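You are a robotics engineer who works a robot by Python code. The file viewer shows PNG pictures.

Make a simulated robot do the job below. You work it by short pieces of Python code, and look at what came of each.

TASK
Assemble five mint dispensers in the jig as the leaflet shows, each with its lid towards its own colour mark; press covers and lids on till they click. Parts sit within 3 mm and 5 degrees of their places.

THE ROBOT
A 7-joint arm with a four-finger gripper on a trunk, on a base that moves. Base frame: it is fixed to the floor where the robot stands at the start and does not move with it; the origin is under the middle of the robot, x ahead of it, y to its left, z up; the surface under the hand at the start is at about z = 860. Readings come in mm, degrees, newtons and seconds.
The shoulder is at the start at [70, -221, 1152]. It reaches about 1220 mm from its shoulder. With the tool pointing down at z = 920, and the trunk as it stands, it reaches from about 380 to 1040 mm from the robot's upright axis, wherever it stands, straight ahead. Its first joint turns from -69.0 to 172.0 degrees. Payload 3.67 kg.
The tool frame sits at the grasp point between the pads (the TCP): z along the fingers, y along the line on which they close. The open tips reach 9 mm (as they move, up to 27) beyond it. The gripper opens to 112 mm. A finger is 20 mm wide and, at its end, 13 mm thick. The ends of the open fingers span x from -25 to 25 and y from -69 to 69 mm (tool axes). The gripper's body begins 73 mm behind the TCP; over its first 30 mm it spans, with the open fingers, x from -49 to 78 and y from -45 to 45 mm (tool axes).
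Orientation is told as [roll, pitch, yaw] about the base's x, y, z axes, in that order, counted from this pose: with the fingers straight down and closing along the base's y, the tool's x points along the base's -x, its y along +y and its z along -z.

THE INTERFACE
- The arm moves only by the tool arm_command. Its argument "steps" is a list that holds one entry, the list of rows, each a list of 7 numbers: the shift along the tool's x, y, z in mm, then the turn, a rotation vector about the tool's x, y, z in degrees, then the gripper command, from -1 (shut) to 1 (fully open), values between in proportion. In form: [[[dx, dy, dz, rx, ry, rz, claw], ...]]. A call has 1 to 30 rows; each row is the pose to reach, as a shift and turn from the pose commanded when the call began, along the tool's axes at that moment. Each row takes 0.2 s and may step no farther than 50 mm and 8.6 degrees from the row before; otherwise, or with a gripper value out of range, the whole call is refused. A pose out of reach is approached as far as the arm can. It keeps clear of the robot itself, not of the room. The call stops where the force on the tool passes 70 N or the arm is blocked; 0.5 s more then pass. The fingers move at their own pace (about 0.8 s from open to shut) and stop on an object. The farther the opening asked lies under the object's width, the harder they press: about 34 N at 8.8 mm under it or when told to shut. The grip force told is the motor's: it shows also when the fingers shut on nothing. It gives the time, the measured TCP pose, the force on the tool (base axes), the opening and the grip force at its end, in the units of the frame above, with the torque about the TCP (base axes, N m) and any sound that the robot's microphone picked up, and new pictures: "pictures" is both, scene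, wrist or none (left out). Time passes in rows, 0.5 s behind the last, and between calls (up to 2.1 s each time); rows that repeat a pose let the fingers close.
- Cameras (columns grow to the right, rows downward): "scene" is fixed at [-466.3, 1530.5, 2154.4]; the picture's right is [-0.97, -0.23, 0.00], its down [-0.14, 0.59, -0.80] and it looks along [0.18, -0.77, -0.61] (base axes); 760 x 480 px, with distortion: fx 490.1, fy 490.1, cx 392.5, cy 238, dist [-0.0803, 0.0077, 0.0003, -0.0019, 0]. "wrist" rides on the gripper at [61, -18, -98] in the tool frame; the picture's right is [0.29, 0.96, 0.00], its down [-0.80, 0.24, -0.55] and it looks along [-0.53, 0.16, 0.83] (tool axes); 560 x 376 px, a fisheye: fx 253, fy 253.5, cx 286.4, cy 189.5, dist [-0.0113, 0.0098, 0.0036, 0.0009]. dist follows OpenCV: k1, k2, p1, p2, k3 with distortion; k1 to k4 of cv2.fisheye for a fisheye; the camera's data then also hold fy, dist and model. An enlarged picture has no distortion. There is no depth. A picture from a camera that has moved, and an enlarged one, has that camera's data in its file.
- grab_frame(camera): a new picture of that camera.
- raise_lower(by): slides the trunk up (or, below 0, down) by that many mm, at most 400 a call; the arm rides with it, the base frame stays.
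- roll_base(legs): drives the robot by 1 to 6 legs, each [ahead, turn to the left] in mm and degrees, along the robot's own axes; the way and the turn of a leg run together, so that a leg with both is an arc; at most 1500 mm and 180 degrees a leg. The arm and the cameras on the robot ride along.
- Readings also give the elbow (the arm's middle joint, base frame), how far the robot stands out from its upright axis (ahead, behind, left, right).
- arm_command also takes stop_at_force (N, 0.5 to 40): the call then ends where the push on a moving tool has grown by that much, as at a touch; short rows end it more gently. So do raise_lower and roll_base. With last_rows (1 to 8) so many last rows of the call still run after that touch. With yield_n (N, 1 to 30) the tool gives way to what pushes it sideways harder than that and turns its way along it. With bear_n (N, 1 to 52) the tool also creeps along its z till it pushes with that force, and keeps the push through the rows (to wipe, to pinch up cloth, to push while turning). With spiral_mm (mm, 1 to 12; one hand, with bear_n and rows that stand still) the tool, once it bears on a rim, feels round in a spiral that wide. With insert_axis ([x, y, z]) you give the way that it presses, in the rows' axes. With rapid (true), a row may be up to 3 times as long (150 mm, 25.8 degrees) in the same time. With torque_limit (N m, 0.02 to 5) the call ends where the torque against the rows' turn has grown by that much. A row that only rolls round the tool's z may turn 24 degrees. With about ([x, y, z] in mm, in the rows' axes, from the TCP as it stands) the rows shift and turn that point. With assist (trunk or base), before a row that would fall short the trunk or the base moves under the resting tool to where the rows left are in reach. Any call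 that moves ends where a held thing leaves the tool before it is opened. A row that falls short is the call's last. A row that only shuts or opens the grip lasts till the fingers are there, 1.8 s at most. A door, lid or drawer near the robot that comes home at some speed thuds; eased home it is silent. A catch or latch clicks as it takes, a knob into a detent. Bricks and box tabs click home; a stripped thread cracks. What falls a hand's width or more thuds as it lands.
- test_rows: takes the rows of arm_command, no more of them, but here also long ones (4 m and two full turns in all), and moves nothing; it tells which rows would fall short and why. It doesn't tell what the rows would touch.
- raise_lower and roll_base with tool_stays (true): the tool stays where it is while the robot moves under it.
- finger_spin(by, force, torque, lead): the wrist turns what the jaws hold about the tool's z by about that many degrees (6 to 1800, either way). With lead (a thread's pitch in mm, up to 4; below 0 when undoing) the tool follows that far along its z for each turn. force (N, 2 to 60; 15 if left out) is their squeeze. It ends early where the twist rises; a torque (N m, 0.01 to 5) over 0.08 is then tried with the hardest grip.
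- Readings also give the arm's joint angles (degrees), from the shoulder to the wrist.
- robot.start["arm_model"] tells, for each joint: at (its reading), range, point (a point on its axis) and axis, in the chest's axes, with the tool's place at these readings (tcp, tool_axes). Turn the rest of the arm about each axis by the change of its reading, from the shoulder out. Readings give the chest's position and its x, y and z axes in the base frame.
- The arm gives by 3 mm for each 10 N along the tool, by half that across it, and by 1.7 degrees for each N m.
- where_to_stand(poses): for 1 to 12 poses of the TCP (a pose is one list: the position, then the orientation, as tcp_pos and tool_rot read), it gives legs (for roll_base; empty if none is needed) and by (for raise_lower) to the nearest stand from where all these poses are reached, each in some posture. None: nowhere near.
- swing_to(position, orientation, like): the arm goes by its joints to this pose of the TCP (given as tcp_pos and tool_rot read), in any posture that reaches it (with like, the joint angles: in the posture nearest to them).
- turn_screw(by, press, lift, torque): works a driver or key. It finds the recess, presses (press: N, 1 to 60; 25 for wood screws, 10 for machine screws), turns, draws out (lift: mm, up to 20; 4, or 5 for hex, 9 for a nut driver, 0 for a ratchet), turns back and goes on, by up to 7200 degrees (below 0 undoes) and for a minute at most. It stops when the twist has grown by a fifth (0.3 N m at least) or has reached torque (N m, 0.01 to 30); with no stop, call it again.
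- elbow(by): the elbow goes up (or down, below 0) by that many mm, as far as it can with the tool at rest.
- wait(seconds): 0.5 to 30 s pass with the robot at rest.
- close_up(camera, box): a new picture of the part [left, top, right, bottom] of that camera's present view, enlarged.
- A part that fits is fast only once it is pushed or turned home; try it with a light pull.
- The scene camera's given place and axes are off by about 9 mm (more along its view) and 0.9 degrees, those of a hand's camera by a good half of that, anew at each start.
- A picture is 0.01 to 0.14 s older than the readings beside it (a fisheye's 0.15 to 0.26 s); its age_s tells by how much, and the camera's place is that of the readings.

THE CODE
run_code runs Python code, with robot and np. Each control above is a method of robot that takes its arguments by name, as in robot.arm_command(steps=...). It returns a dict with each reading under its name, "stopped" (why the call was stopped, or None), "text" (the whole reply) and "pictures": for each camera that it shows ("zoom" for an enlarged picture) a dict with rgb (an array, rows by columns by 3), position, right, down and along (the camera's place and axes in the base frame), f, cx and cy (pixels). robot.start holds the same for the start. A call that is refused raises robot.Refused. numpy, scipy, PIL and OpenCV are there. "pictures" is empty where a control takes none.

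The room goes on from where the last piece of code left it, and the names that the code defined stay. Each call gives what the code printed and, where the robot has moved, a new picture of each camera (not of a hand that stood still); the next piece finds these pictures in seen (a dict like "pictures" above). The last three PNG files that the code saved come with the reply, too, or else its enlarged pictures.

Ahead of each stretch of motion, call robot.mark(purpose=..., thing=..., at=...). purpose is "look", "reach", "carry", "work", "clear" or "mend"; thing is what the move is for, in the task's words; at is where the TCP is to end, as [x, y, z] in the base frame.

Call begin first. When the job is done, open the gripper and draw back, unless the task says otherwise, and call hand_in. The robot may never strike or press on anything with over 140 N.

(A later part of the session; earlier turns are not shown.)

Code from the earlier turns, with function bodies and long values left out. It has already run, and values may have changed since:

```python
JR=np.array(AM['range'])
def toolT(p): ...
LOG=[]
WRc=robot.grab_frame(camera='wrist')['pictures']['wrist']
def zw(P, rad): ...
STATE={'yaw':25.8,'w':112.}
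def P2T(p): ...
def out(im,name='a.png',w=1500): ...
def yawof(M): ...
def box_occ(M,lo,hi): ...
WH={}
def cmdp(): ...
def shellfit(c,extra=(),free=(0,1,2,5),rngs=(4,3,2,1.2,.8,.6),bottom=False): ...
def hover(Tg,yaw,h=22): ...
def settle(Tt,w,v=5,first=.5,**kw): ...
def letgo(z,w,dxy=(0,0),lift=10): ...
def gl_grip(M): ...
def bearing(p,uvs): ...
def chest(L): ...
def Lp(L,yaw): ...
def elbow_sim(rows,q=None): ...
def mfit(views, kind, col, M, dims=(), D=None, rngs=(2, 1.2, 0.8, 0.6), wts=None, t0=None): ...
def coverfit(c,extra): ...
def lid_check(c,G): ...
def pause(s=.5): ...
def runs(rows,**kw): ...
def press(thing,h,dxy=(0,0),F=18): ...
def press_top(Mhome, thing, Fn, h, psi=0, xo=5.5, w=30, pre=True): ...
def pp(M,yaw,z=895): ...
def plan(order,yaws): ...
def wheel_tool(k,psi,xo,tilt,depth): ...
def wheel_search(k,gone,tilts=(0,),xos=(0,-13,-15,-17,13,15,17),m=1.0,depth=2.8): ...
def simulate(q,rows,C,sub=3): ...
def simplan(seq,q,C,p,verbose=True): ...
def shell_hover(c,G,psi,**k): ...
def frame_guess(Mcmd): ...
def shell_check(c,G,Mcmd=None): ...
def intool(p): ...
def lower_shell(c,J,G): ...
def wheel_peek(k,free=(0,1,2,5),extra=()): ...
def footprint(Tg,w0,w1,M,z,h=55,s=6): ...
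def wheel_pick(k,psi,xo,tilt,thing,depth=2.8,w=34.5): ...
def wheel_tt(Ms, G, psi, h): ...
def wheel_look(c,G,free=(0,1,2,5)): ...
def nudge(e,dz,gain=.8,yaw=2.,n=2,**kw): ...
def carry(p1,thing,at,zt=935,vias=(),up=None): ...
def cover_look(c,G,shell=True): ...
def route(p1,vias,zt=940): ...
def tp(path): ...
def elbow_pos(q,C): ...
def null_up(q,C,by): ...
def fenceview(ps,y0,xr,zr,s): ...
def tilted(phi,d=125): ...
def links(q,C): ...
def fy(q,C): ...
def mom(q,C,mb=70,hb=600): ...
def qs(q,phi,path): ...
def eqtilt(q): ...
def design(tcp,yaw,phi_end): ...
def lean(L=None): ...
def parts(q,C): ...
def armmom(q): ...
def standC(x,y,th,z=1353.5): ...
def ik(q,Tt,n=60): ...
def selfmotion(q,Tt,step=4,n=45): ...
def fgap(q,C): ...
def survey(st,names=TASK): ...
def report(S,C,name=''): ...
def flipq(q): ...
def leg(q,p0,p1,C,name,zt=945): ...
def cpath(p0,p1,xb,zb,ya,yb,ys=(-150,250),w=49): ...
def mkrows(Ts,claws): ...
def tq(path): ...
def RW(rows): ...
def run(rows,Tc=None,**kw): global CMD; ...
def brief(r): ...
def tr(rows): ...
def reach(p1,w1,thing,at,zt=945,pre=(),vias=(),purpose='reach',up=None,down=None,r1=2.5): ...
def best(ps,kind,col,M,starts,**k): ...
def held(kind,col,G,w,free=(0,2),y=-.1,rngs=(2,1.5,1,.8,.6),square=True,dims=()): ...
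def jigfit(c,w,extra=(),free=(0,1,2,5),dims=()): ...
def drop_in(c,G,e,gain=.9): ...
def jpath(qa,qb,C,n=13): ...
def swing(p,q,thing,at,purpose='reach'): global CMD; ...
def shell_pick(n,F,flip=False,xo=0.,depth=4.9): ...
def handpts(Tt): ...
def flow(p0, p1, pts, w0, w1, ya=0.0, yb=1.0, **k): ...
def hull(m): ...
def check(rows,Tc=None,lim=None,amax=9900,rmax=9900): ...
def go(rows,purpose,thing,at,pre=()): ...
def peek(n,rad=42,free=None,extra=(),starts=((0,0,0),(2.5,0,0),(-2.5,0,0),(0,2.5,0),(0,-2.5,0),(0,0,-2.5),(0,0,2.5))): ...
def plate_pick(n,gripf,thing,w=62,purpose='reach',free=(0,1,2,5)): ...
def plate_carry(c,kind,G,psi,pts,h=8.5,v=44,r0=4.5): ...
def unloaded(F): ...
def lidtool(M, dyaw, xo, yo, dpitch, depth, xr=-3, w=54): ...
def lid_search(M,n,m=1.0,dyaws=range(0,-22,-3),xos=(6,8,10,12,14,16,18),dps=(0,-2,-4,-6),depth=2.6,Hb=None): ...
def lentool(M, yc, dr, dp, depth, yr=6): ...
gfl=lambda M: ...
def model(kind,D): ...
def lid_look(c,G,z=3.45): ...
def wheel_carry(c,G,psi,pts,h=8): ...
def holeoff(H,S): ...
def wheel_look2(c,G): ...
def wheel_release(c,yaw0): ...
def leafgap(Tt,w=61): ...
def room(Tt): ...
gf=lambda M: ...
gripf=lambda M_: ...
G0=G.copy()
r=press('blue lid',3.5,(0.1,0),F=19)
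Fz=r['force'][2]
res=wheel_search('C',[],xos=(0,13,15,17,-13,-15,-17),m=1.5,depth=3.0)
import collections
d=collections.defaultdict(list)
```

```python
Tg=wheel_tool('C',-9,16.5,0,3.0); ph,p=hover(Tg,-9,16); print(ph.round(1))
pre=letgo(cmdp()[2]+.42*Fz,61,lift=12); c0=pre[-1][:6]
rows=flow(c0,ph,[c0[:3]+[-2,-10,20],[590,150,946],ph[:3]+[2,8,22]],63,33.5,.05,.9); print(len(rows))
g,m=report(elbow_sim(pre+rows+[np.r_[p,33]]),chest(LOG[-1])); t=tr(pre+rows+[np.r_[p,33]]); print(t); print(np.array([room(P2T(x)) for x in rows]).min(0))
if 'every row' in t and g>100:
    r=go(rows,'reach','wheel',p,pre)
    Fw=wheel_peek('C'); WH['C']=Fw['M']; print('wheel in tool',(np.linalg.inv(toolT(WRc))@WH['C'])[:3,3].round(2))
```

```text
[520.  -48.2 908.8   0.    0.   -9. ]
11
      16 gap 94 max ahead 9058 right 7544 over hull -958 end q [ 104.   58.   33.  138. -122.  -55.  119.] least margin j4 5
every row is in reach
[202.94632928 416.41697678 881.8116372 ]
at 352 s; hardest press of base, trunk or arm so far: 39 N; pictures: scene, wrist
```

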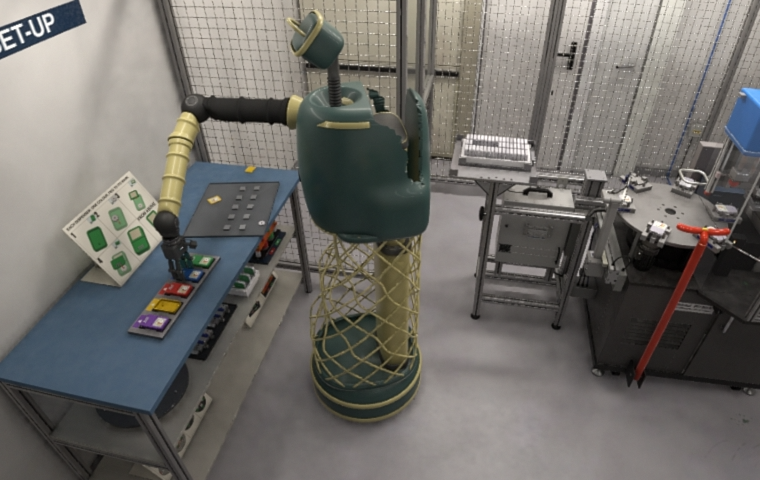

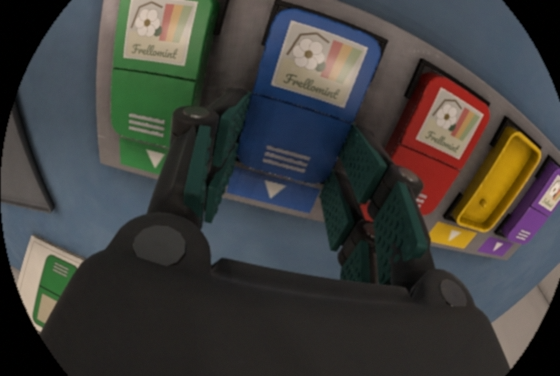

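```python
C_=chest(LOG[-1]); Ci=np.linalg.inv(C_)
pa=c0.copy(); pa[:3]=[640,325,962]
ra=flow(c0,pa,[c0[:3]+[0,-4,16]],63,45,r1=1); Sa=elbow_sim(pre+ra); qa=Sa[-1,:7]; print(len(ra),qa.round())
pb=ph.copy(); pb[:3]=[522,-40,950]
qb0=simulate(qa,[np.r_[pa,0]]+flow(pa,pb,[],0,0),C_)[-1,:7]
SM=selfmotion(qb0,Ci@P2T(pb),step=8,n=30)
py=np.r_[620,517,930,0,0,-9]; pyc=np.r_[810,-168,912,0,0,-36]; py2=np.r_[595,517,922,0,0,2]
def seq(q,P,show=True):
    res=[]
    for a,b in zip(P[:-1],P[1:]):
        m=(a[:3]+b[:3])/2; m[2]=max(950,m[2]); far=np.linalg.norm(a[:2]-b[:2])>80
        rows=flow(a,b,[a[:3]+[0,0,14],m,b[:3]+[0,0,16]] if far else [],0,0); S=simulate(q,[np.r_[a,0]]+rows,C_); q=S[-1,:7]
        mm=np.array([armmom(x) for x in S[:,:7]]); mar=np.minimum(S[:,:7]-JR[:,0],JR[:,1]-S[:,:7]).min(0)
        res.append('g%.0f r%.0f h%.0f j%d:%.0f'%(min(fgap(x,C_) for x in S[:,:7]),mm[:,1].max(),max(hull(x) for x in mm),mar.argmin()+1,mar.min()))
    return res,q
for q in SM:
    o=jpath(qa,q,C_); rs,qe=seq(q,[pb,p,py,pyc,py2])
    print(q.round().astype(int),'low %.0f tilt %.0f leaf %.0f gap %.0f'%(o[:,6].min(),o[:,3].max(),o[:,4].min(),o[:,9].min()),rs)
```

```text
1265 j6:10', 'g-2 r9275 h-1265 j6:10']
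[  35   69  119  141 -119  -89  100] low 890 tilt nan leaf 220 gap 4 ['g1 r7849 h-3113 j4:3', 'g1 r7849 h-1682 j4:6', 'g-4 r9313 h-1211 j6:12', 'g-4 r9313 h-1211 j6:13']
[  41   70  113  141 -119  -87  102] low 891 tilt nan leaf 220 gap 4 ['g2 r7869 h-3059 j4:3', 'g2 r7869 h-1598 j4:6', 'g-6 r9341 h-1166 j6:15', 'g-6 r9341 h-1166 j6:15']
[  46   70  107  141 -118  -86  102] low 891 tilt nan leaf 220 gap 5 ['g4 r7883 h-3012 j4:3', 'g4 r7883 h-1516 j4:6', 'g-6 r9360 h-1129 j6:18', 'g-6 r9360 h-1129 j6:18']
[  51   71  102  141 -118  -84  103] low 893 tilt nan leaf 220 gap 7 ['g6 r7892 h-2971 j4:3', 'g6 r7892 h-1439 j4:6', 'g-6 r9374 h-1097 j6:20', 'g-6 r9374 h-1097 j6:20']
[  56   71   96  141 -117  -82  104] low 894 tilt nan leaf 220 gap 9 ['g9 r7896 h-2934 j4:3', 'g9 r7896 h-1367 j4:6', 'g-5 r9384 h-1069 j6:23', 'g-5 r9384 h-1069 j6:23']
[  61   71   90  141 -117  -81  105] low 896 tilt nan leaf 220 gap 11 ['g11 r7896 h-2900 j4:3', 'g13 r7896 h-1302 j4:6', 'g-4 r9390 h-1045 j6:26', 'g-4 r9390 h-1045 j6:26']
[  67   71   85  141 -117  -79  106] low 898 tilt nan leaf 220 gap 14 ['g14 r7892 h-2870 j4:3', 'g16 r7892 h-1245 j4:6', 'g-3 r9392 h-1023 j6:29', 'g-3 r9392 h-1023 j2:29']
[  72   71   79  141 -116  -77  107] low 900 tilt nan leaf 220 gap 18 ['g18 r7883 h-2843 j4:3', 'g21 r7883 h-1198 j4:6', 'g-1 r9392 h-975 j2:29', 'g-1 r9392 h-1003 j2:29']
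[  77   70   73  141 -116  -76  108] low 902 tilt nan leaf 220 gap 22 ['g22 r7870 h-2816 j4:3', 'g26 r7870 h-1159 j4:6', 'g1 r9389 h-928 j2:29', 'g1 r9389 h-985 j2:28']
[  82   70   67  141 -116  -74  109] low 904 tilt nan leaf 220 gap 26 ['g26 r7850 h-2788 j4:3', 'g32 r7850 h-1130 j4:6', 'g3 r9384 h-890 j2:28', 'g3 r9384 h-969 j2:28']
[  87   69   62  141 -116  -72  110] low 906 tilt nan leaf 218 gap 32 ['g32 r7825 h-2762 j4:3', 'g39 r7824 h-1111 j4:6', 'g6 r9375 h-861 j2:28', 'g6 r9375 h-954 j2:27']
[  92   68   56  141 -115  -70  111] low 908 tilt nan leaf 216 gap 39 ['g39 r7792 h-2740 j4:3', 'g47 r7789 h-1100 j4:6', 'g9 r9363 h-837 j2:27', 'g9 r9363 h-940 j2:27']
[  97   66   50  141 -115  -68  112] low 910 tilt nan leaf 213 gap 47 ['g47 r7751 h-2722 j4:3', 'g57 r7744 h-1097 j4:6', 'g13 r9348 h-822 j2:27', 'g13 r9348 h-928 j2:26']
[ 102   64   45  141 -115  -65  113] low 911 tilt nan leaf 210 gap 57 ['g58 r7697 h-2711 j4:3', 'g69 r7685 h-1101 j4:6', 'g17 r9328 h-813 j2:26', 'g17 r9328 h-918 j2:25']
[ 106   62   40  141 -115  -62  115] low 912 tilt nan leaf 207 gap 70 ['g70 r7627 h-2708 j4:3', 'g83 r7612 h-1111 j4:6', 'g23 r9302 h-812 j2:25', 'g23 r9302 h-909 j2:25']
[ 110   60   34  141 -115  -59  116] low 912 tilt nan leaf 205 gap 86 ['g86 r7536 h-2715 j4:3', 'g99 r7520 h-1126 j4:6', 'g29 r9271 h-816 j2:24', 'g29 r9271 h-903 j2:24']
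[ 114   56   30  141 -115  -55  118] low 912 tilt nan leaf 204 gap 105 ['g105 r7419 h-2735 j4:3', 'g118 r7410 h-1145 j4:6', 'g37 r9230 h-827 j2:24', 'g37 r9230 h-900 j2:23']
[ 117   53   25  141 -115  -51  120] low 912 tilt nan leaf 203 gap 128 ['g128 r7280 h-2770 j4:3', 'g139 r7280 h-1169 j4:6', 'g46 r9180 h-838 j2:23', 'g46 r9180 h-901 j2:22']
[ 120   49   21  141 -116  -47  123] low 911 tilt nan leaf 203 gap 154 ['g154 r7131 h-2821 j4:3', 'g162 r7131 h-1197 j4:6', 'g57 r9115 h-854 j2:22', 'g57 r9115 h-907 j2:21']
[ 122   45   17  141 -116  -43  126] low 909 tilt nan leaf 204 gap 184 ['g184 r6966 h-2790 j4:3', 'g188 r6966 h-1230 j4:6', 'g71 r9033 h-876 j2:21', 'g71 r9033 h-921 j2:20']
[ 124   40   14  141 -118  -39  129] low 907 tilt nan leaf 205 gap 216 ['g214 r6789 h-2715 j4:3', 'g214 r6789 h-1268 j4:6', 'g88 r8933 h-905 j2:19', 'g88 r8933 h-944 j2:19']
[ 125   36   11  141 -120  -34  133] low 904 tilt nan leaf 206 gap 249 ['g240 r6606 h-2651 j4:3', 'g240 r6606 h-1312 j4:6', 'g107 r8815 h-934 j2:18', 'g107 r8815 h-978 j2:18']
[ 126   32    9  141 -122  -31  137] low 900 tilt nan leaf 208 gap 282 ['g266 r6421 h-2599 j4:3', 'g266 r6421 h-1363 j4:6', 'g127 r8682 h-973 j2:17', 'g127 r8682 h-1021 j2:17']
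[ 126   28    7  141 -125  -27  142] low 897 tilt nan leaf 208 gap 313 ['g291 r6237 h-2558 j4:3', 'g291 r6237 h-1424 j4:6', 'g150 r8537 h-1011 j2:15', 'g150 r8537 h-1075 j2:15']
[ 127   25    5  141 -129  -24  147] low 894 tilt nan leaf 209 gap 341 ['g316 r6056 h-2526 j4:3', 'g316 r6056 h-1496 j4:6', 'g173 r8384 h-1049 j2:14', 'g173 r8384 h-1117 j2:13']
[ 127   22    4  141 -133  -22  153] low 890 tilt nan leaf 209 gap 366 ['g340 r5880 h-2503 j4:3', 'g340 r5880 h-2385 j2:0', 'g489 r5630 h-774 j2:0', 'g489 r5630 h-774 j2:0']
[ 127   19    2  141 -138  -20  158] low 886 tilt nan leaf 208 gap 388 ['g362 r5710 h-2487 j4:3', 'g362 r5710 h-2427 j2:0', 'g489 r5630 h-774 j2:0', 'g489 r5630 h-774 j2:0']
[ 127   17    1  141 -142  -18  164] low 883 tilt nan leaf 208 gap 408 ['g383 r5547 h-2478 j4:3', 'g383 r5547 h-2449 j2:0', 'g489 r5630 h-774 j2:0', 'g489 r5630 h-774 j2:0']
[ 127   15    0  141 -147  -17  170] low 880 tilt nan leaf 207 gap 425 ['g403 r5392 h-2474 j7:2', 'g403 r5392 h-2469 j2:0', 'g489 r5630 h-774 j2:0', 'g489 r5630 h-774 j2:0']
[ 127   13   -1  141 -152  -16  175] low 877 tilt nan leaf 205 gap 435 ['g411 r5333 h-2473 j7:0', 'g411 r5333 h-2470 j2:0', 'g489 r5630 h-774 j2:0', 'g489 r5630 h-774 j2:0']
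[ 127   11   -1  141 -157  -15  181] low 875 tilt nan leaf 204 gap 435 ['g411 r5333 h-2473 j7:0', 'g411 r5333 h-2470 j2:0', 'g489 r5630 h-774 j2:0', 'g489 r5630 h-774 j2:0']
[ 127   10   -2  141 -163  -15  187] low 873 tilt nan leaf 203 gap 435 ['g411 r5333 h-2473 j7:0', 'g411 r5333 h-2470 j2:0', 'g489 r5630 h-774 j2:0', 'g489 r5630 h-774 j2:0']
[ 127    8   -3  141 -168  -14  193] low 870 tilt nan leaf 202 gap 435 ['g410 r5337 h-2473 j7:0', 'g410 r5337 h-2470 j2:0', 'g489 r5630 h-774 j2:0', 'g489 r5630 h-774 j2:0']
[ 127    7   -3  141 -173  -14  199] low 869 tilt nan leaf 200 gap 435 ['g410 r5336 h-2473 j7:0', 'g410 r5336 h-2470 j2:0', 'g489 r5630 h-774 j2:0', 'g489 r5630 h-774 j2:0']
[ 127    6   -4  141 -178  -14  205] low 867 tilt nan leaf 198 gap 435 ['g411 r5334 h-2473 j7:0', 'g411 r5334 h-2470 j2:0', 'g489 r5630 h-774 j2:0', 'g489 r5630 h-774 j2:0']
[ 127    4   -4  141 -184  -14  210] low 865 tilt nan leaf 197 gap 435 ['g411 r5333 h-2473 j7:0', 'g411 r5333 h-2470 j2:0', 'g489 r5630 h-774 j2:0', 'g489 r5630 h-774 j2:0']
[ 127    3   -5  141 -189  -14  216] low 863 tilt nan leaf 195 gap 435 ['g411 r5333 h-2473 j7:0', 'g411 r5333 h-2470 j2:0', 'g489 r5630 h-774 j2:0', 'g489 r5630 h-774 j2:0']
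[ 127    2   -6  141 -194  -15  222] low 861 tilt nan leaf 194 gap 435 ['g411 r5333 h-2473 j7:0', 'g411 r5333 h-2470 j2:0', 'g489 r5630 h-774 j2:0', 'g489 r5630 h-774 j2:0']
[ 127    0   -6  141 -200  -15  228] low 860 tilt nan leaf 192 gap 435 ['g411 r5333 h-2473 j7:0', 'g411 r5333 h-2470 j2:0', 'g489 r5630 h-774 j2:0', 'g489 r5630 h-774 j2:0']
[ 126   -1   -7  141 -205  -16  234] low 858 tilt nan leaf 191 gap 435 ['g411 r5333 h-2473 j7:0', 'g411 r5333 h-2470 j2:0', 'g489 r5630 h-774 j2:0', 'g489 r5630 h-774 j2:0']
[ 126   -3   -8  141 -210  -16  239] low 855 tilt nan leaf 190 gap 435 ['g411 r5333 h-2473 j7:0', 'g411 r5333 h-2470 j2:0', 'g489 r5630 h-774 j2:0', 'g489 r5630 h-774 j2:0']
[ 126   -5   -9  141 -215  -18  245] low 853 tilt nan leaf 189 gap 435 ['g411 r5334 h-2473 j7:0', 'g411 r5334 h-2470 j2:0', 'g489 r5630 h-774 j2:0', 'g489 r5630 h-774 j2:0']
[ 126   -7  -10  141 -220  -19  251] low 850 tilt nan leaf 188 gap 435 ['g410 r5337 h-2473 j7:0', 'g410 r5337 h-2470 j2:0', 'g489 r5630 h-774 j2:0', 'g489 r5630 h-774 j2:0']
[ 125   -9  -11  141 -224  -21  257] low 846 tilt nan leaf 187 gap 435 ['g409 r5344 h-2473 j7:0', 'g409 r5344 h-2470 j2:0', 'g489 r5630 h-774 j2:0', 'g489 r5630 h-774 j2:0']
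[ 125  -12  -12  141 -229  -23  262] low 842 tilt nan leaf 187 gap 435 ['g409 r5347 h-2473 j7:1', 'g409 r5347 h-2470 j2:0', 'g489 r5630 h-774 j2:0', 'g489 r5630 h-774 j2:0']
[ 124  -15  -14  141 -233  -25  267] low 837 tilt nan leaf 186 gap 435 ['g409 r5345 h-2473 j7:0', 'g409 r5345 h-2470 j2:0', 'g489 r5630 h-774 j2:0', 'g489 r5630 h-774 j2:0']
at 352 s; hardest press of base, trunk or arm so far: 39 N; pictures: none, as the robot has not moved
```

```python
pa=c0.copy(); pa[:3]=[640,305,972]
ra=flow(c0,pa,[c0[:3]+[0,-4,16]],63,40,r1=1); Sa=elbow_sim(pre+ra); qa=Sa[-1,:7]; print(len(ra),qa.round())
for xyz in([560,40,965],[545,0,962]):
    pb=ph.copy(); pb[:3]=xyz
    qb0=ik([126,28,7,141,-125,-27,142],Ci@P2T(pb)); SM=selfmotion(qb0,Ci@P2T(pb),step=7,n=4)
    for q in SM:
        o=jpath(qa,q,C_); rs,qe=seq(q,[pb,p,py,pyc,py2])
        print(q.round().astype(int),'low %.0f tilt %.0f leaf %.0f gap %.0f'%(o[:,6].min(),np.nanmax(o[:,3]),o[:,4].min(),o[:,9].min()),rs)
```

```text
3 [101.  22.  56. 105. -87. -59. 102.]
[ 124   29   20  134 -104  -34  126] low 927 tilt 4 leaf 225 gap 312 ['g228 r6691 h-2358 j4:6', 'g228 r6691 h-1290 j4:6', 'g98 r8872 h-920 j2:19', 'g98 r8872 h-961 j2:18']
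[ 125   26   17  134 -104  -29  128] low 924 tilt 4 leaf 225 gap 342 ['g248 r6552 h-2371 j4:6', 'g248 r6552 h-1326 j4:6', 'g113 r8778 h-944 j2:18', 'g113 r8778 h-989 j2:17']
[ 127   22   14  134 -105  -25  130] low 920 tilt 4 leaf 225 gap 374 ['g265 r6426 h-2395 j4:6', 'g265 r6426 h-1362 j4:6', 'g127 r8686 h-971 j2:17', 'g127 r8686 h-1020 j2:17']
[ 127   18   12  134 -106  -21  133] low 916 tilt 5 leaf 225 gap 405 ['g280 r6316 h-2429 j4:6', 'g280 r6316 h-1396 j4:6', 'g140 r8601 h-994 j2:16', 'g140 r8601 h-1051 j2:16']
[ 128   14   10  134 -108  -17  137] low 912 tilt 5 leaf 225 gap 415 ['g294 r6220 h-2469 j4:6', 'g294 r6220 h-1430 j4:6', 'g152 r8523 h-1015 j2:15', 'g152 r8523 h-1080 j2:15']
[ 129   11    8  134 -111  -14  141] low 908 tilt 6 leaf 225 gap 415 ['g306 r6130 h-2510 j4:6', 'g306 r6130 h-1466 j4:6', 'g163 r8446 h-1035 j2:14', 'g163 r8446 h-1105 j2:14']
[ 129    9    7  134 -114  -12  145] low 904 tilt 6 leaf 225 gap 415 ['g319 r6035 h-2523 j4:6', 'g319 r6035 h-1503 j4:6', 'g174 r8371 h-1052 j2:14', 'g174 r8371 h-1119 j2:13']
[ 129    7    6  134 -119  -10  150] low 901 tilt 7 leaf 225 gap 415 ['g333 r5932 h-2509 j4:6', 'g333 r5932 h-2372 j2:0', 'g489 r5630 h-774 j2:0', 'g489 r5630 h-774 j2:0']
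[ 129    5    5  134 -123   -9  155] low 899 tilt 8 leaf 225 gap 415 ['g348 r5819 h-2496 j4:6', 'g348 r5819 h-2400 j2:0', 'g489 r5630 h-774 j2:0', 'g489 r5630 h-774 j2:0']
[ 124   36   18  138 -110  -37  127] low 923 tilt 5 leaf 220 gap 257 ['g215 r6779 h-2588 j4:6', 'g215 r6779 h-1270 j4:6', 'g89 r8927 h-906 j2:19', 'g89 r8927 h-946 j2:19']
[ 125   32   15  138 -111  -33  129] low 920 tilt 5 leaf 221 gap 287 ['g236 r6632 h-2570 j4:6', 'g236 r6632 h-1305 j4:6', 'g104 r8833 h-930 j2:18', 'g104 r8833 h-972 j2:18']
[ 127   28   13  138 -112  -29  132] low 917 tilt 6 leaf 222 gap 318 ['g256 r6491 h-2557 j4:6', 'g256 r6491 h-1343 j4:6', 'g119 r8734 h-957 j2:17', 'g119 r8734 h-1004 j2:17']
[ 127   24   10  138 -114  -25  136] low 914 tilt 6 leaf 223 gap 347 ['g275 r6357 h-2548 j4:6', 'g275 r6357 h-1383 j4:6', 'g135 r8634 h-985 j2:16', 'g135 r8634 h-1039 j2:16']
[ 128   21    8  138 -116  -22  140] low 910 tilt 6 leaf 224 gap 375 ['g292 r6230 h-2532 j4:6', 'g292 r6230 h-1427 j4:6', 'g151 r8531 h-1013 j2:15', 'g151 r8531 h-1077 j2:15']
[ 128   18    7  138 -119  -19  144] low 906 tilt 7 leaf 224 gap 399 ['g310 r6104 h-2520 j4:6', 'g310 r6104 h-1476 j4:6', 'g167 r8424 h-1040 j2:14', 'g167 r8424 h-1109 j2:14']
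[ 129   15    6  138 -123  -17  149] low 903 tilt 8 leaf 224 gap 415 ['g327 r5977 h-2511 j4:6', 'g327 r5977 h-2361 j2:0', 'g489 r5630 h-774 j2:0', 'g489 r5630 h-774 j2:0']
[ 129   13    4  138 -127  -15  153] low 900 tilt 9 leaf 223 gap 415 ['g344 r5848 h-2498 j4:6', 'g344 r5848 h-2392 j2:0', 'g489 r5630 h-774 j2:0', 'g489 r5630 h-774 j2:0']
[ 129   11    4  138 -131  -13  158] low 897 tilt 10 leaf 223 gap 415 ['g361 r5718 h-2488 j4:6', 'g361 r5718 h-2425 j2:0', 'g489 r5630 h-774 j2:0', 'g489 r5630 h-774 j2:0']
at 352 s; hardest press of base, trunk or arm so far: 39 N; pictures: none, as the robot has not moved
```

```python
pb=ph.copy(); pb[:3]=[560,40,965]; qb=ik([127,19,12,134,-106,-22,132],Ci@P2T(pb)); print(qb.round())
robot.mark(purpose='clear',thing='blue lid',at=[float(v) for v in pa[:3]])
allr=pre+ra; check(allr); r=run(allr)
r=swing(pb,qb,'wheel',p)
rows=flow(cmdp(),ph,[ph[:3]+[6,14,20]],STATE['w'],33.5); print(len(rows))
r=go(rows,'reach','wheel',p)
Fw=wheel_peek('C'); WH['C']=Fw['M']; print('wheel in tool',(np.linalg.inv(toolT(WRc))@WH['C'])[:3,3].round(2))
```

```text
[ 127.   19.   13.  134. -106.  -22.  133.]
check 7 gap 415 max ahead 9058 right 3759 over hull -958 end q [101.  22.  56. 105. -87. -59. 102.] least margin j4 39
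   leaflet 190 wall 413 low 884
t 354.3 [641.4, 304.4, 971.6] [-0.2, -0.5, 1.5] F [-0.6, 0.2, -0.3] Tq [0.03, -0.02, -0.01] w 40.1 g 0.0 el -104.4  []
swing: leaflet 225 wall 420 low 920 gap 397 mom 8757.0 4946.0
t 356.7 [559.6, 40.1, 964.4] [0.2, -0.3, -9.0] F [1.0, -0.1, 0.1] Tq [-0.02, 0.02, 0.01] w 40.1 g 0.0 el -120.8  []
lean right 0.03 ahead 0.00 q [127.4, 18.5, 12.4, 134.6, -107.4, -22.0, 134.3]
5
check 6 gap 281 max ahead 7112 right 6288 over hull -2435 end q [ 120.   33.    9.  139. -130.  -32.  142.] least margin j4 5
   leaflet 296 wall 506 low 882
t 358.0 [519.6, -49.0, 909.3] [0.1, -0.2, -9.0] F [0.9, 0.0, 0.2] Tq [0.0, 0.03, -0.03] w 33.1 g 0.0 el -242.5  []
t 358.5 [519.6, -49.1, 909.5] [0.1, -0.2, -9.1] F [0.5, -0.3, -0.3] Tq [0.02, 0.01, 0.0] w 33.1 g 0.0 el -241.6  ['mean force: [-0.09, -0.08, -0.55]']
   meas-cmd [ 0.45 -0.1  -0.46  0.05 -0.22  0.02]
C pos [504.49 -45.78 868.51] yaw 13.35 tilt 0.0 (n [0. 0. 1.]) n 132 med 0.03 inl 0.95
wheel in tool [16.36 -0.03 39.78]
at 358 s; hardest press of base, trunk or arm so far: 39 N; pictures: scene, wrist, 1688_zoom.png
```

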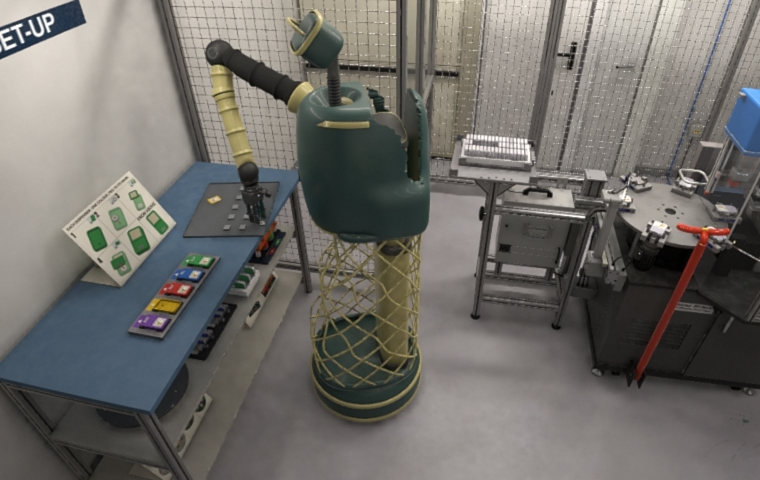

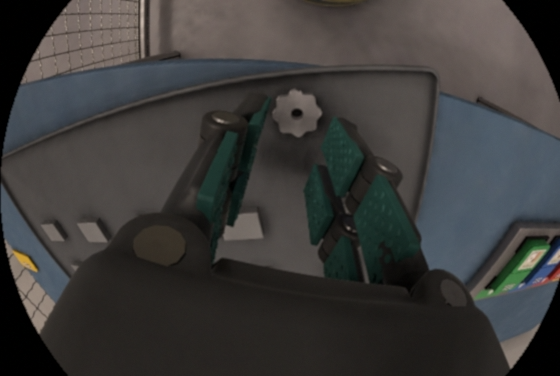

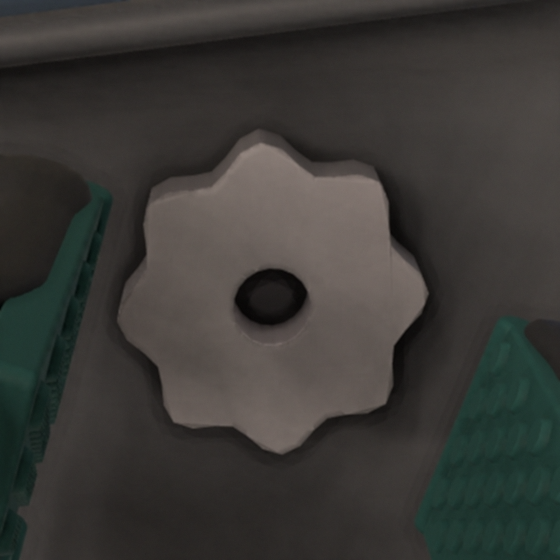

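```python
H=wheel_pick('C',-9,16.5,0,'wheel',depth=3.0,w=33.5); G=H['G']; print(G.round(3))
```

```text
move [  0.29  -0.05 -15.86   0.     0.     0.  ] 3
t 359.3 [522.9, -48.4, 891.2] [0.1, -0.2, -9.0] F [-0.2, 0.5, 0.3] Tq [0.0, -0.01, 0.01] w 33.1 g 0.0 el -234.9  []
t 359.8 [522.7, -48.5, 891.2] [0.1, -0.2, -9.1] F [-0.7, 0.3, 0.2] Tq [-0.03, 0.0, 0.01] w 33.1 g 0.1 el -234.9  ['mean force: [0.1, 0.21, 0.14]']
   meas-cmd [ 1.27 -0.23  0.54  0.05 -0.17  0.02]
C pos [505.23 -46.89 869.63] yaw 13.33 tilt 0.0 (n [0. 0. 1.]) n 132 med 0.03 inl 0.95
trim [-0.07 -0.97  0.12  0.    0.    0.  ]
t 360.5 [521.1, -50.1, 893.7] [0.1, 0.0, -9.0] F [-0.1, 0.5, -0.7] Tq [0.0, 0.02, -0.01] w 26.7 g 13.4 el -239.5  ['mean force: [-0.23, -0.28, 0.02]']
t 361.0 [521.2, -50.0, 893.7] [0.1, 0.0, -9.0] F [0.0, -0.4, -0.4] Tq [0.01, -0.01, -0.01] w 26.7 g 13.9 el -239.5  ['mean force: [-0.18, -0.09, -0.03]']
   meas-cmd [ 0.64 -1.64 -0.22  0.13 -0.1   0.07]
in hand: pos [15.85  0.02 23.74] x-axis [-0.9231  0.3846  0.0002] normal [-0.0004 -0.0002 -1.    ] n 108 med 0.04 inl 0.95
in hand: pos [15.85  0.02 23.75] x-axis [-0.9231  0.3846  0.    ] normal [-0. -0. -1.] n 108 med 0.04 inl 0.95
in hand: pos [15.85  0.02 23.75] x-axis [-0.9231  0.3846 -0.0002] normal [ 0.0003  0.0003 -1.    ] n 108 med 0.04 inl 0.94
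[[-0.923  0.385 -0.    15.852]
 [ 0.385  0.923 -0.     0.02 ]
 [ 0.    -0.    -1.    23.742]
 [ 0.     0.     0.     1.   ]]
at 361 s; hardest press of base, trunk or arm so far: 39 N; pictures: scene, wrist, 1699_zoom.png, 1700_zoom.png, 1701_zoom.png
```

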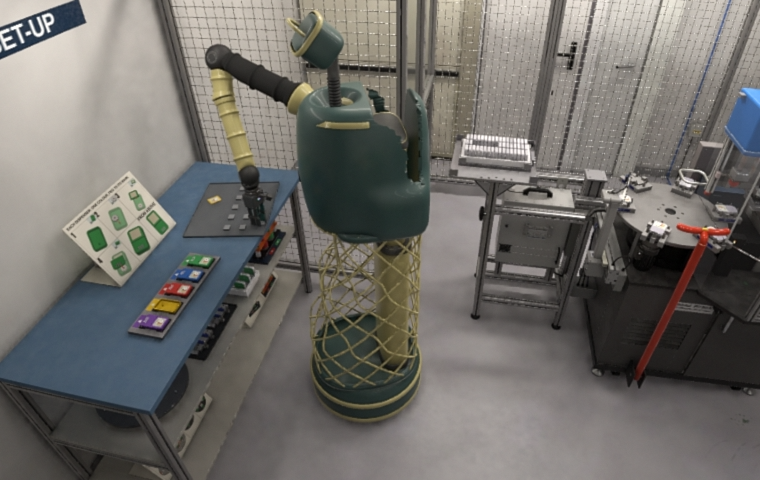

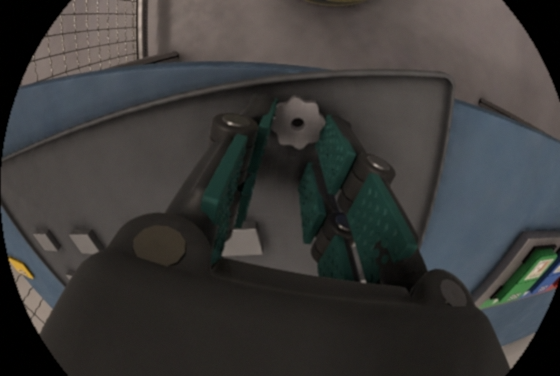

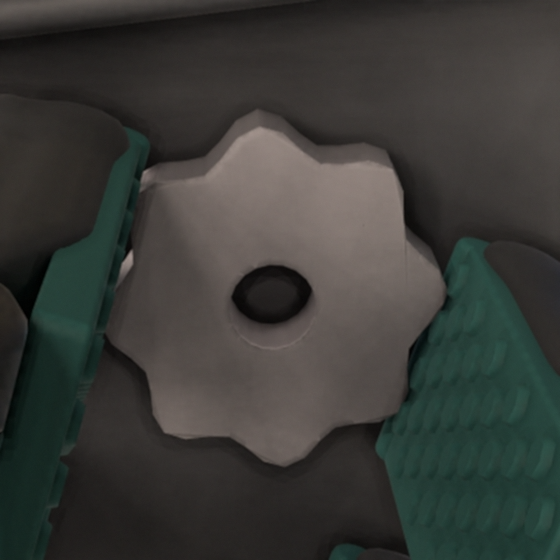

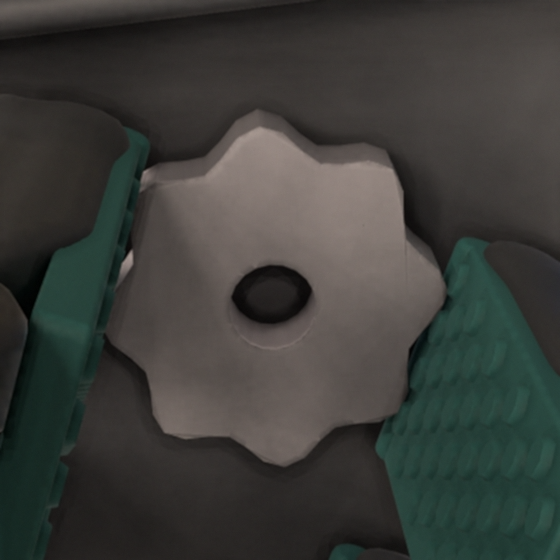

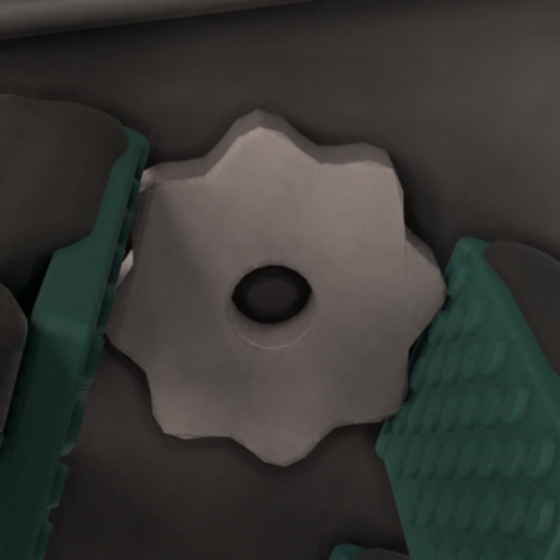

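```python
H,S,e=wheel_carry('yellow',G,-9,[[560,110,944],[630,340,950]]); b=holeoff(H,S); G=H['G']
```

```text
[651.8 515.7 921.8   0.    0.   -9. ]
18 [[520.9, -46.8, 898.1], [524.4, -32.5, 906.8], [531.0, -6.1, 916.1], [540.5, 31.8, 925.9]]
check 19 gap 279 max ahead 9505 right 6330 over hull -1184 end q [102.  -7.  44.  75. -60. -50.  98.] least margin j4 6
   leaflet 192 wall 392 low 871
t 365.0 [653.7, 516.2, 921.9] [0.1, 0.0, -9.0] F [-0.3, -0.1, 0.2] Tq [0.0, 0.01, 0.0] w 26.7 g 13.9 el 140.4  []
t 365.5 [653.7, 515.9, 921.9] [0.1, 0.0, -8.9] F [0.6, -0.1, 0.8] Tq [0.0, 0.01, 0.02] w 26.7 g 14.0 el 140.4  ['mean force: [-0.04, -0.19, 0.35]']
   meas-cmd [ 0.23  0.08  0.12  0.06 -0.1   0.15]
in hand: pos [15.73  0.05 23.85] x-axis [-0.9229  0.3849 -0.0099] normal [ 0.0091 -0.0039 -1.    ] n 106 med 0.02 inl 0.94
in hand: pos [15.73  0.05 23.85] x-axis [-0.9229  0.3848 -0.0104] normal [ 0.0094 -0.0044 -0.9999] n 107 med 0.02 inl 0.93
in hand: pos [15.73  0.05 23.86] x-axis [-0.9229  0.3849 -0.0103] normal [ 0.0095 -0.0041 -0.9999] n 106 med 0.02 inl 0.94
in hand: pos [15.69  0.05 24.07] x-axis [-0.9228  0.3852 -0.0099] normal [ 0.0091 -0.0039 -1.    ] n 108 med 0.02 inl 0.94
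   scores [198, 125, 198, 95, 198, 121]
jig yellow pos [612.43 518.01 875.02] yaw 2.17 tilt 0.0 (n [0. 0. 1.]) n 224 med 0.05 inl 0.88
shell yellow pos [612.64 518.16 887.32] yaw 2.51 tilt 0.0 (n [0. 0. 1.]) n 173 med 0.10 inl 0.89
 shell in pocket part in target frame [ 0.21  0.14 12.3 ] rot [0.   0.   0.34]
 wheel part in target frame [ 2.96 -0.95 10.51] rot [ 0.09 -0.67 11.3 ]
 tips over rim 7.56  pocket in cmd frame [612.2  517.93 874.9 ]
 hole bottom [ 3.03 -0.93  4.51]
at 366 s; hardest press of base, trunk or arm so far: 39 N; pictures: scene, wrist, 1717_zoom.png, 1718_zoom.png, 1719_zoom.png
```

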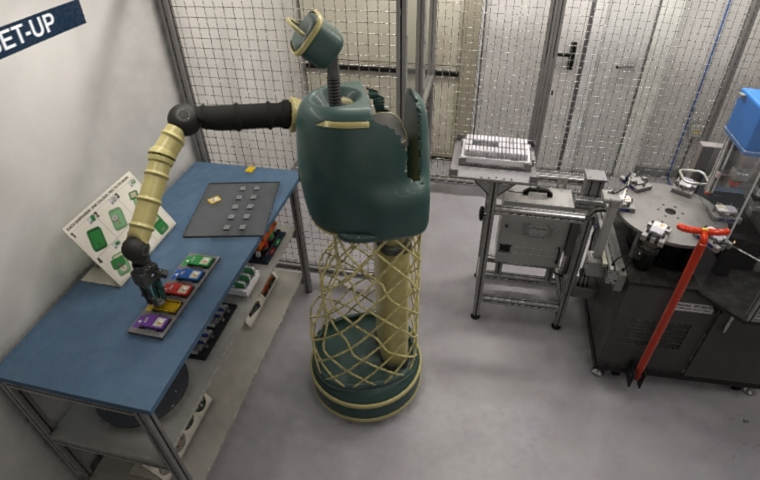

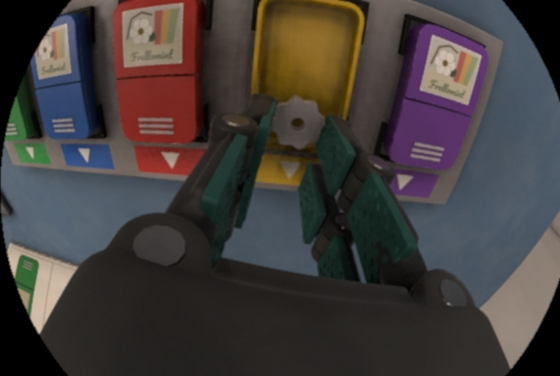

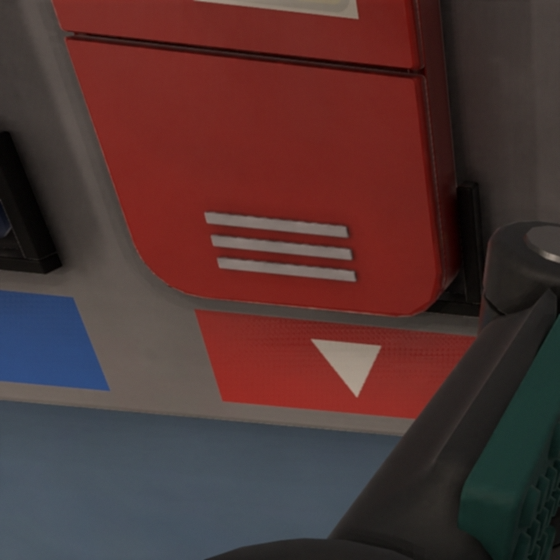

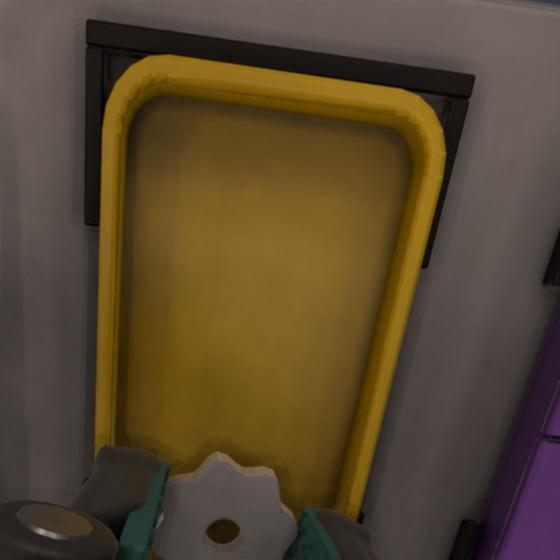

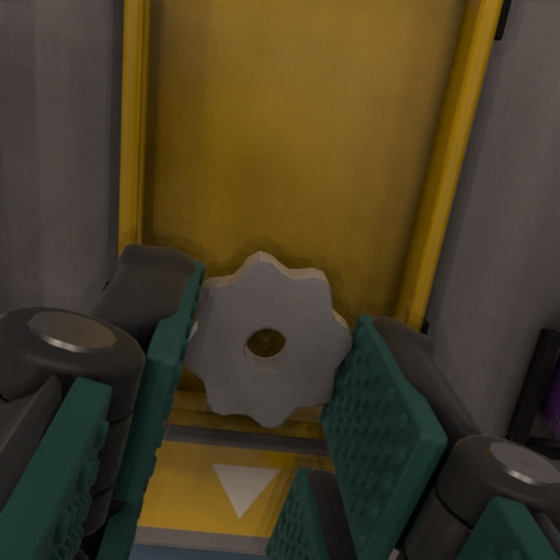

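```python
robot.mark(purpose='carry',thing='wheel',at=[float(v) for v in cmdp()[:3]+[-3,.9,-7]])
r=nudge(b,5.2,gain=.9); H,S,b=wheel_look2('yellow',G); G=H['G']
```

```text
nudge [-2.76  0.74 -5.2 ]
t 366.4 [650.2, 516.3, 915.8] [0.1, 0.0, -9.0] F [-0.5, -0.6, 0.1] Tq [0.0, 0.04, -0.01] w 26.7 g 13.5 el 140.3  []
t 366.9 [650.2, 516.3, 915.9] [0.1, 0.0, -9.0] F [-0.1, -0.1, 0.0] Tq [-0.01, -0.01, -0.01] w 26.7 g 13.5 el 140.3  ['mean force: [-0.22, 0.15, 0.16]']
   meas-cmd [ 1.04  0.88 -0.59  0.13 -0.16  0.  ]
in hand: pos [15.73  0.04 23.84] x-axis [-0.9229  0.3848 -0.0126] normal [ 0.0114 -0.0054 -0.9999] n 106 med 0.03 inl 0.93
   scores [181, 123, 181, 123, 181, 158]
jig yellow pos [614.4  519.01 874.97] yaw 1.91 tilt 0.0 (n [0. 0. 1.]) n 183 med 0.08 inl 0.99
 tips over rim 1.67  pocket in cmd frame [613.36 518.13 875.56]
 hole bottom [-0.84 -0.05 -1.14]
at 367 s; hardest press of base, trunk or arm so far: 39 N; pictures: scene, wrist, 1729_zoom.png, 1730_zoom.png, 1731_zoom.png
```

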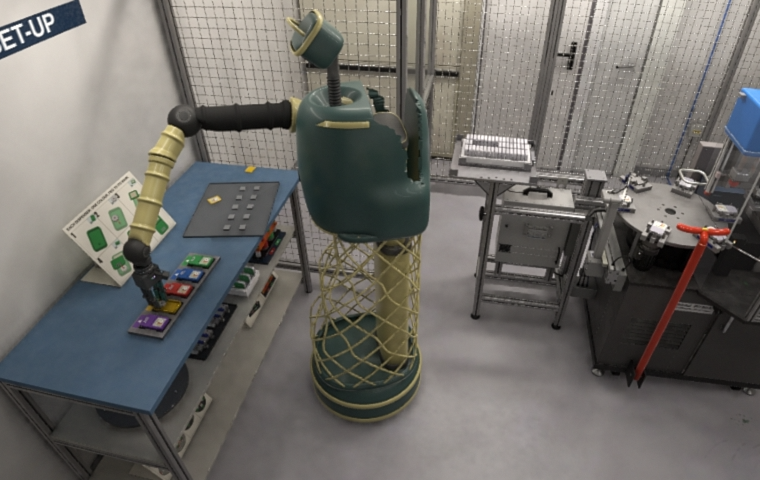

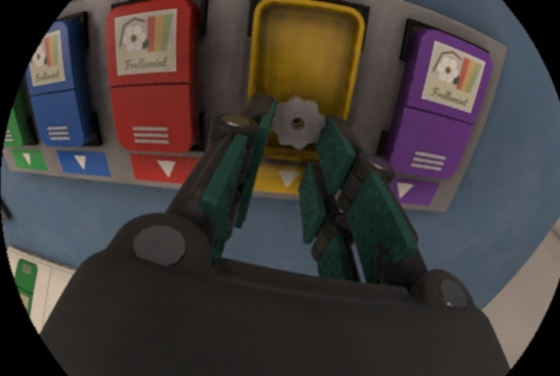

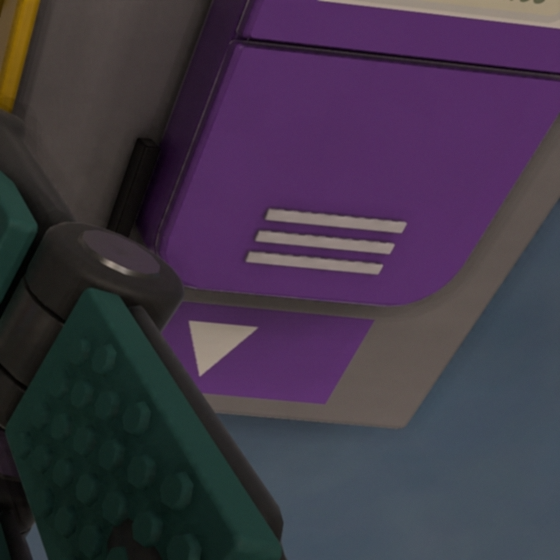

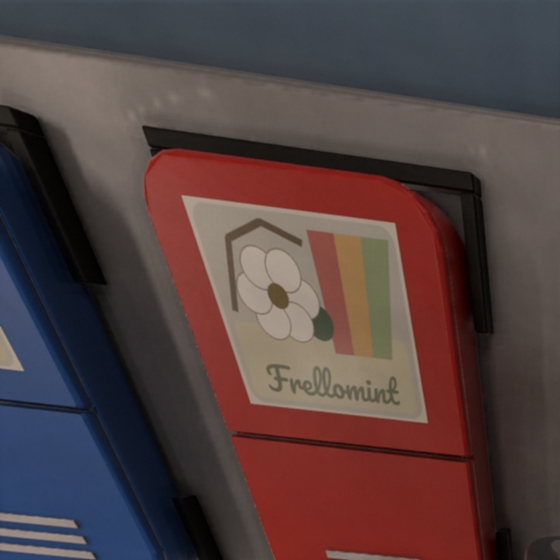

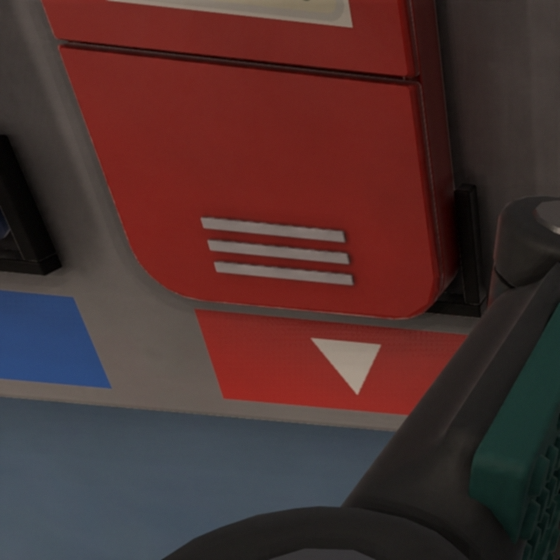

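```python
ho=box_occ(H['M'],(-15,-15,-6.5),(15,15,.5)); S2=shellfit('yellow',[ho],free=(0,1,5),rngs=(1.2,.9,.7,.6)); b2=holeoff(H,S2)
bb=(b+b2)/2
r=nudge(bb,0.8,gain=.9,n=1); H,S,b=wheel_look2('yellow',G); G=H['G']
ho=box_occ(H['M'],(-15,-15,-6.5),(15,15,.5)); S2=shellfit('yellow',[ho],free=(0,1,5),rngs=(1.2,.9,.7,.6)); b2=holeoff(H,S2)
out([zw(H['M'][:3,3],18)['rgb']],w=700)
```

```text
shell yellow pos [614.28 518.9  887.27] yaw 2.21 tilt 0.0 (n [0. 0. 1.]) n 173 med 0.15 inl 0.70
 hole bottom [-0.51  0.21 -1.14]
nudge [ 0.61 -0.05 -0.8 ]
t 367.6 [650.8, 515.8, 914.6] [0.1, -0.1, -9.0] F [-0.2, -0.5, 0.9] Tq [0.01, 0.02, 0.0] w 26.7 g 13.3 el 139.5  []
t 368.1 [650.9, 516.0, 914.6] [0.0, -0.1, -9.0] F [-0.2, 0.3, 0.8] Tq [-0.06, 0.06, 0.0] w 26.7 g 13.7 el 139.8  ['mean force: [0.06, -0.2, 0.9]']
   meas-cmd [ 0.44  0.63 -0.57  0.16 -0.17  0.04]
in hand: pos [15.7   0.04 23.97] x-axis [-0.9229  0.3849 -0.0121] normal [ 0.0106 -0.006  -0.9999] n 108 med 0.02 inl 0.94
   scores [178, 105, 183, 104, 178, 158]
jig yellow pos [613.43 519.2  874.76] yaw 2.10 tilt 0.0 (n [0. 0. 1.]) n 205 med 0.09 inl 0.89
 tips over rim 1.10  pocket in cmd frame [612.98 518.57 875.33]
 hole bottom [ 0.15 -0.65 -1.84]
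shell yellow pos [613.67 518.71 887.06] yaw 2.43 tilt 0.0 (n [0. 0. 1.]) n 172 med 0.16 inl 0.68
 hole bottom [ 0.14 -0.01 -1.84]
at 368 s; hardest press of base, trunk or arm so far: 39 N; pictures: scene, wrist, a.png
```

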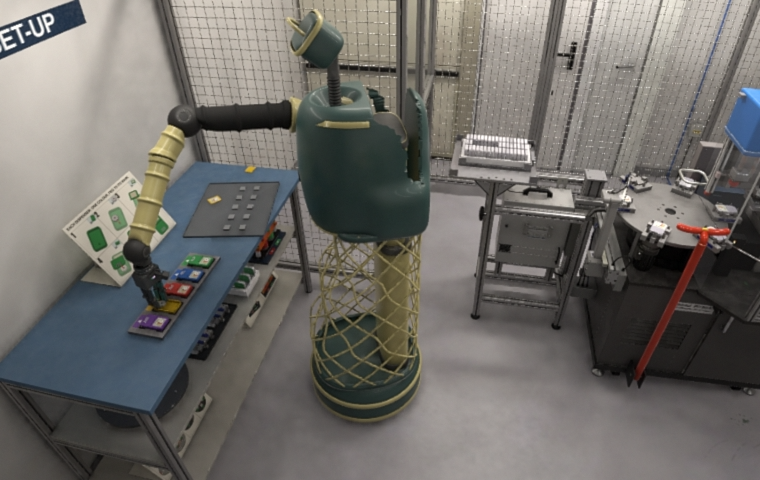

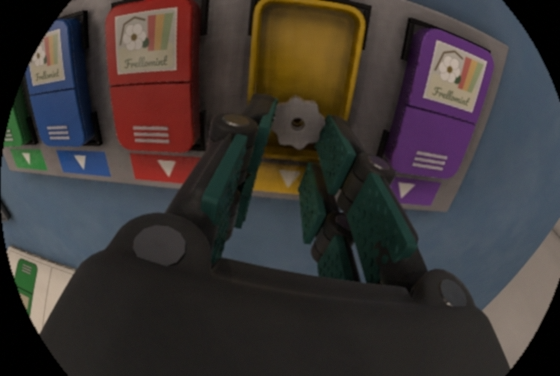

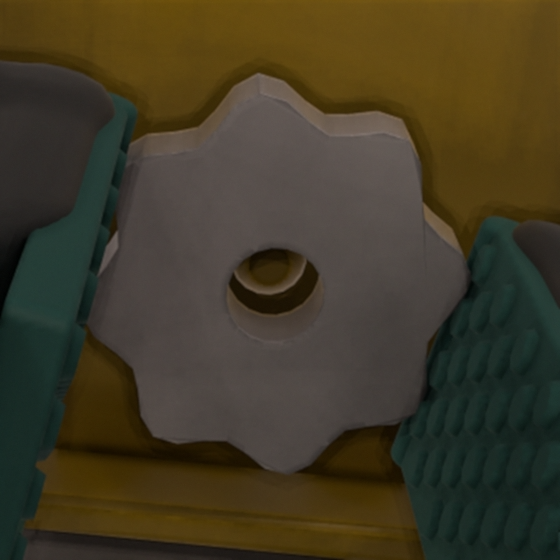

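```python
F=wheel_release('yellow',11); out([zw(F['M'][:3,3],26)['rgb']],w=700)
```

```text
t 369.6 [649.9, 516.4, 923.4] [0.0, 0.0, -8.9] F [-0.3, 0.3, 0.3] Tq [0.02, 0.04, 0.02] w 36.0 g 0.1 el 137.5  []
t 370.1 [649.9, 516.4, 923.5] [0.1, 0.0, -9.0] F [-0.1, 0.3, -0.1] Tq [0.01, -0.02, 0.02] w 35.2 g 0.0 el 137.5  ['mean force: [-0.03, -0.01, 0.29]']
   meas-cmd [ 1.18  0.85 -1.57  0.01 -0.21  0.03]
   scores [179, 179, 179, 119, 179, 124]
jig yellow pos [614.35 518.79 874.58] yaw 1.99 tilt 0.0 (n [0. 0. 1.]) n 183 med 0.06 inl 0.98
wheel pos [635.72 519.28 883.09] yaw 13.60 tilt 0.4 (n [-0.006 -0.002  1.   ]) n 132 med 0.02 inl 0.96
part in target frame [ 0.16 -0.52 -3.79] rot [ 0.06 -0.37 11.27]
at 370 s; hardest press of base, trunk or arm so far: 39 N; pictures: scene, wrist, a.png
```

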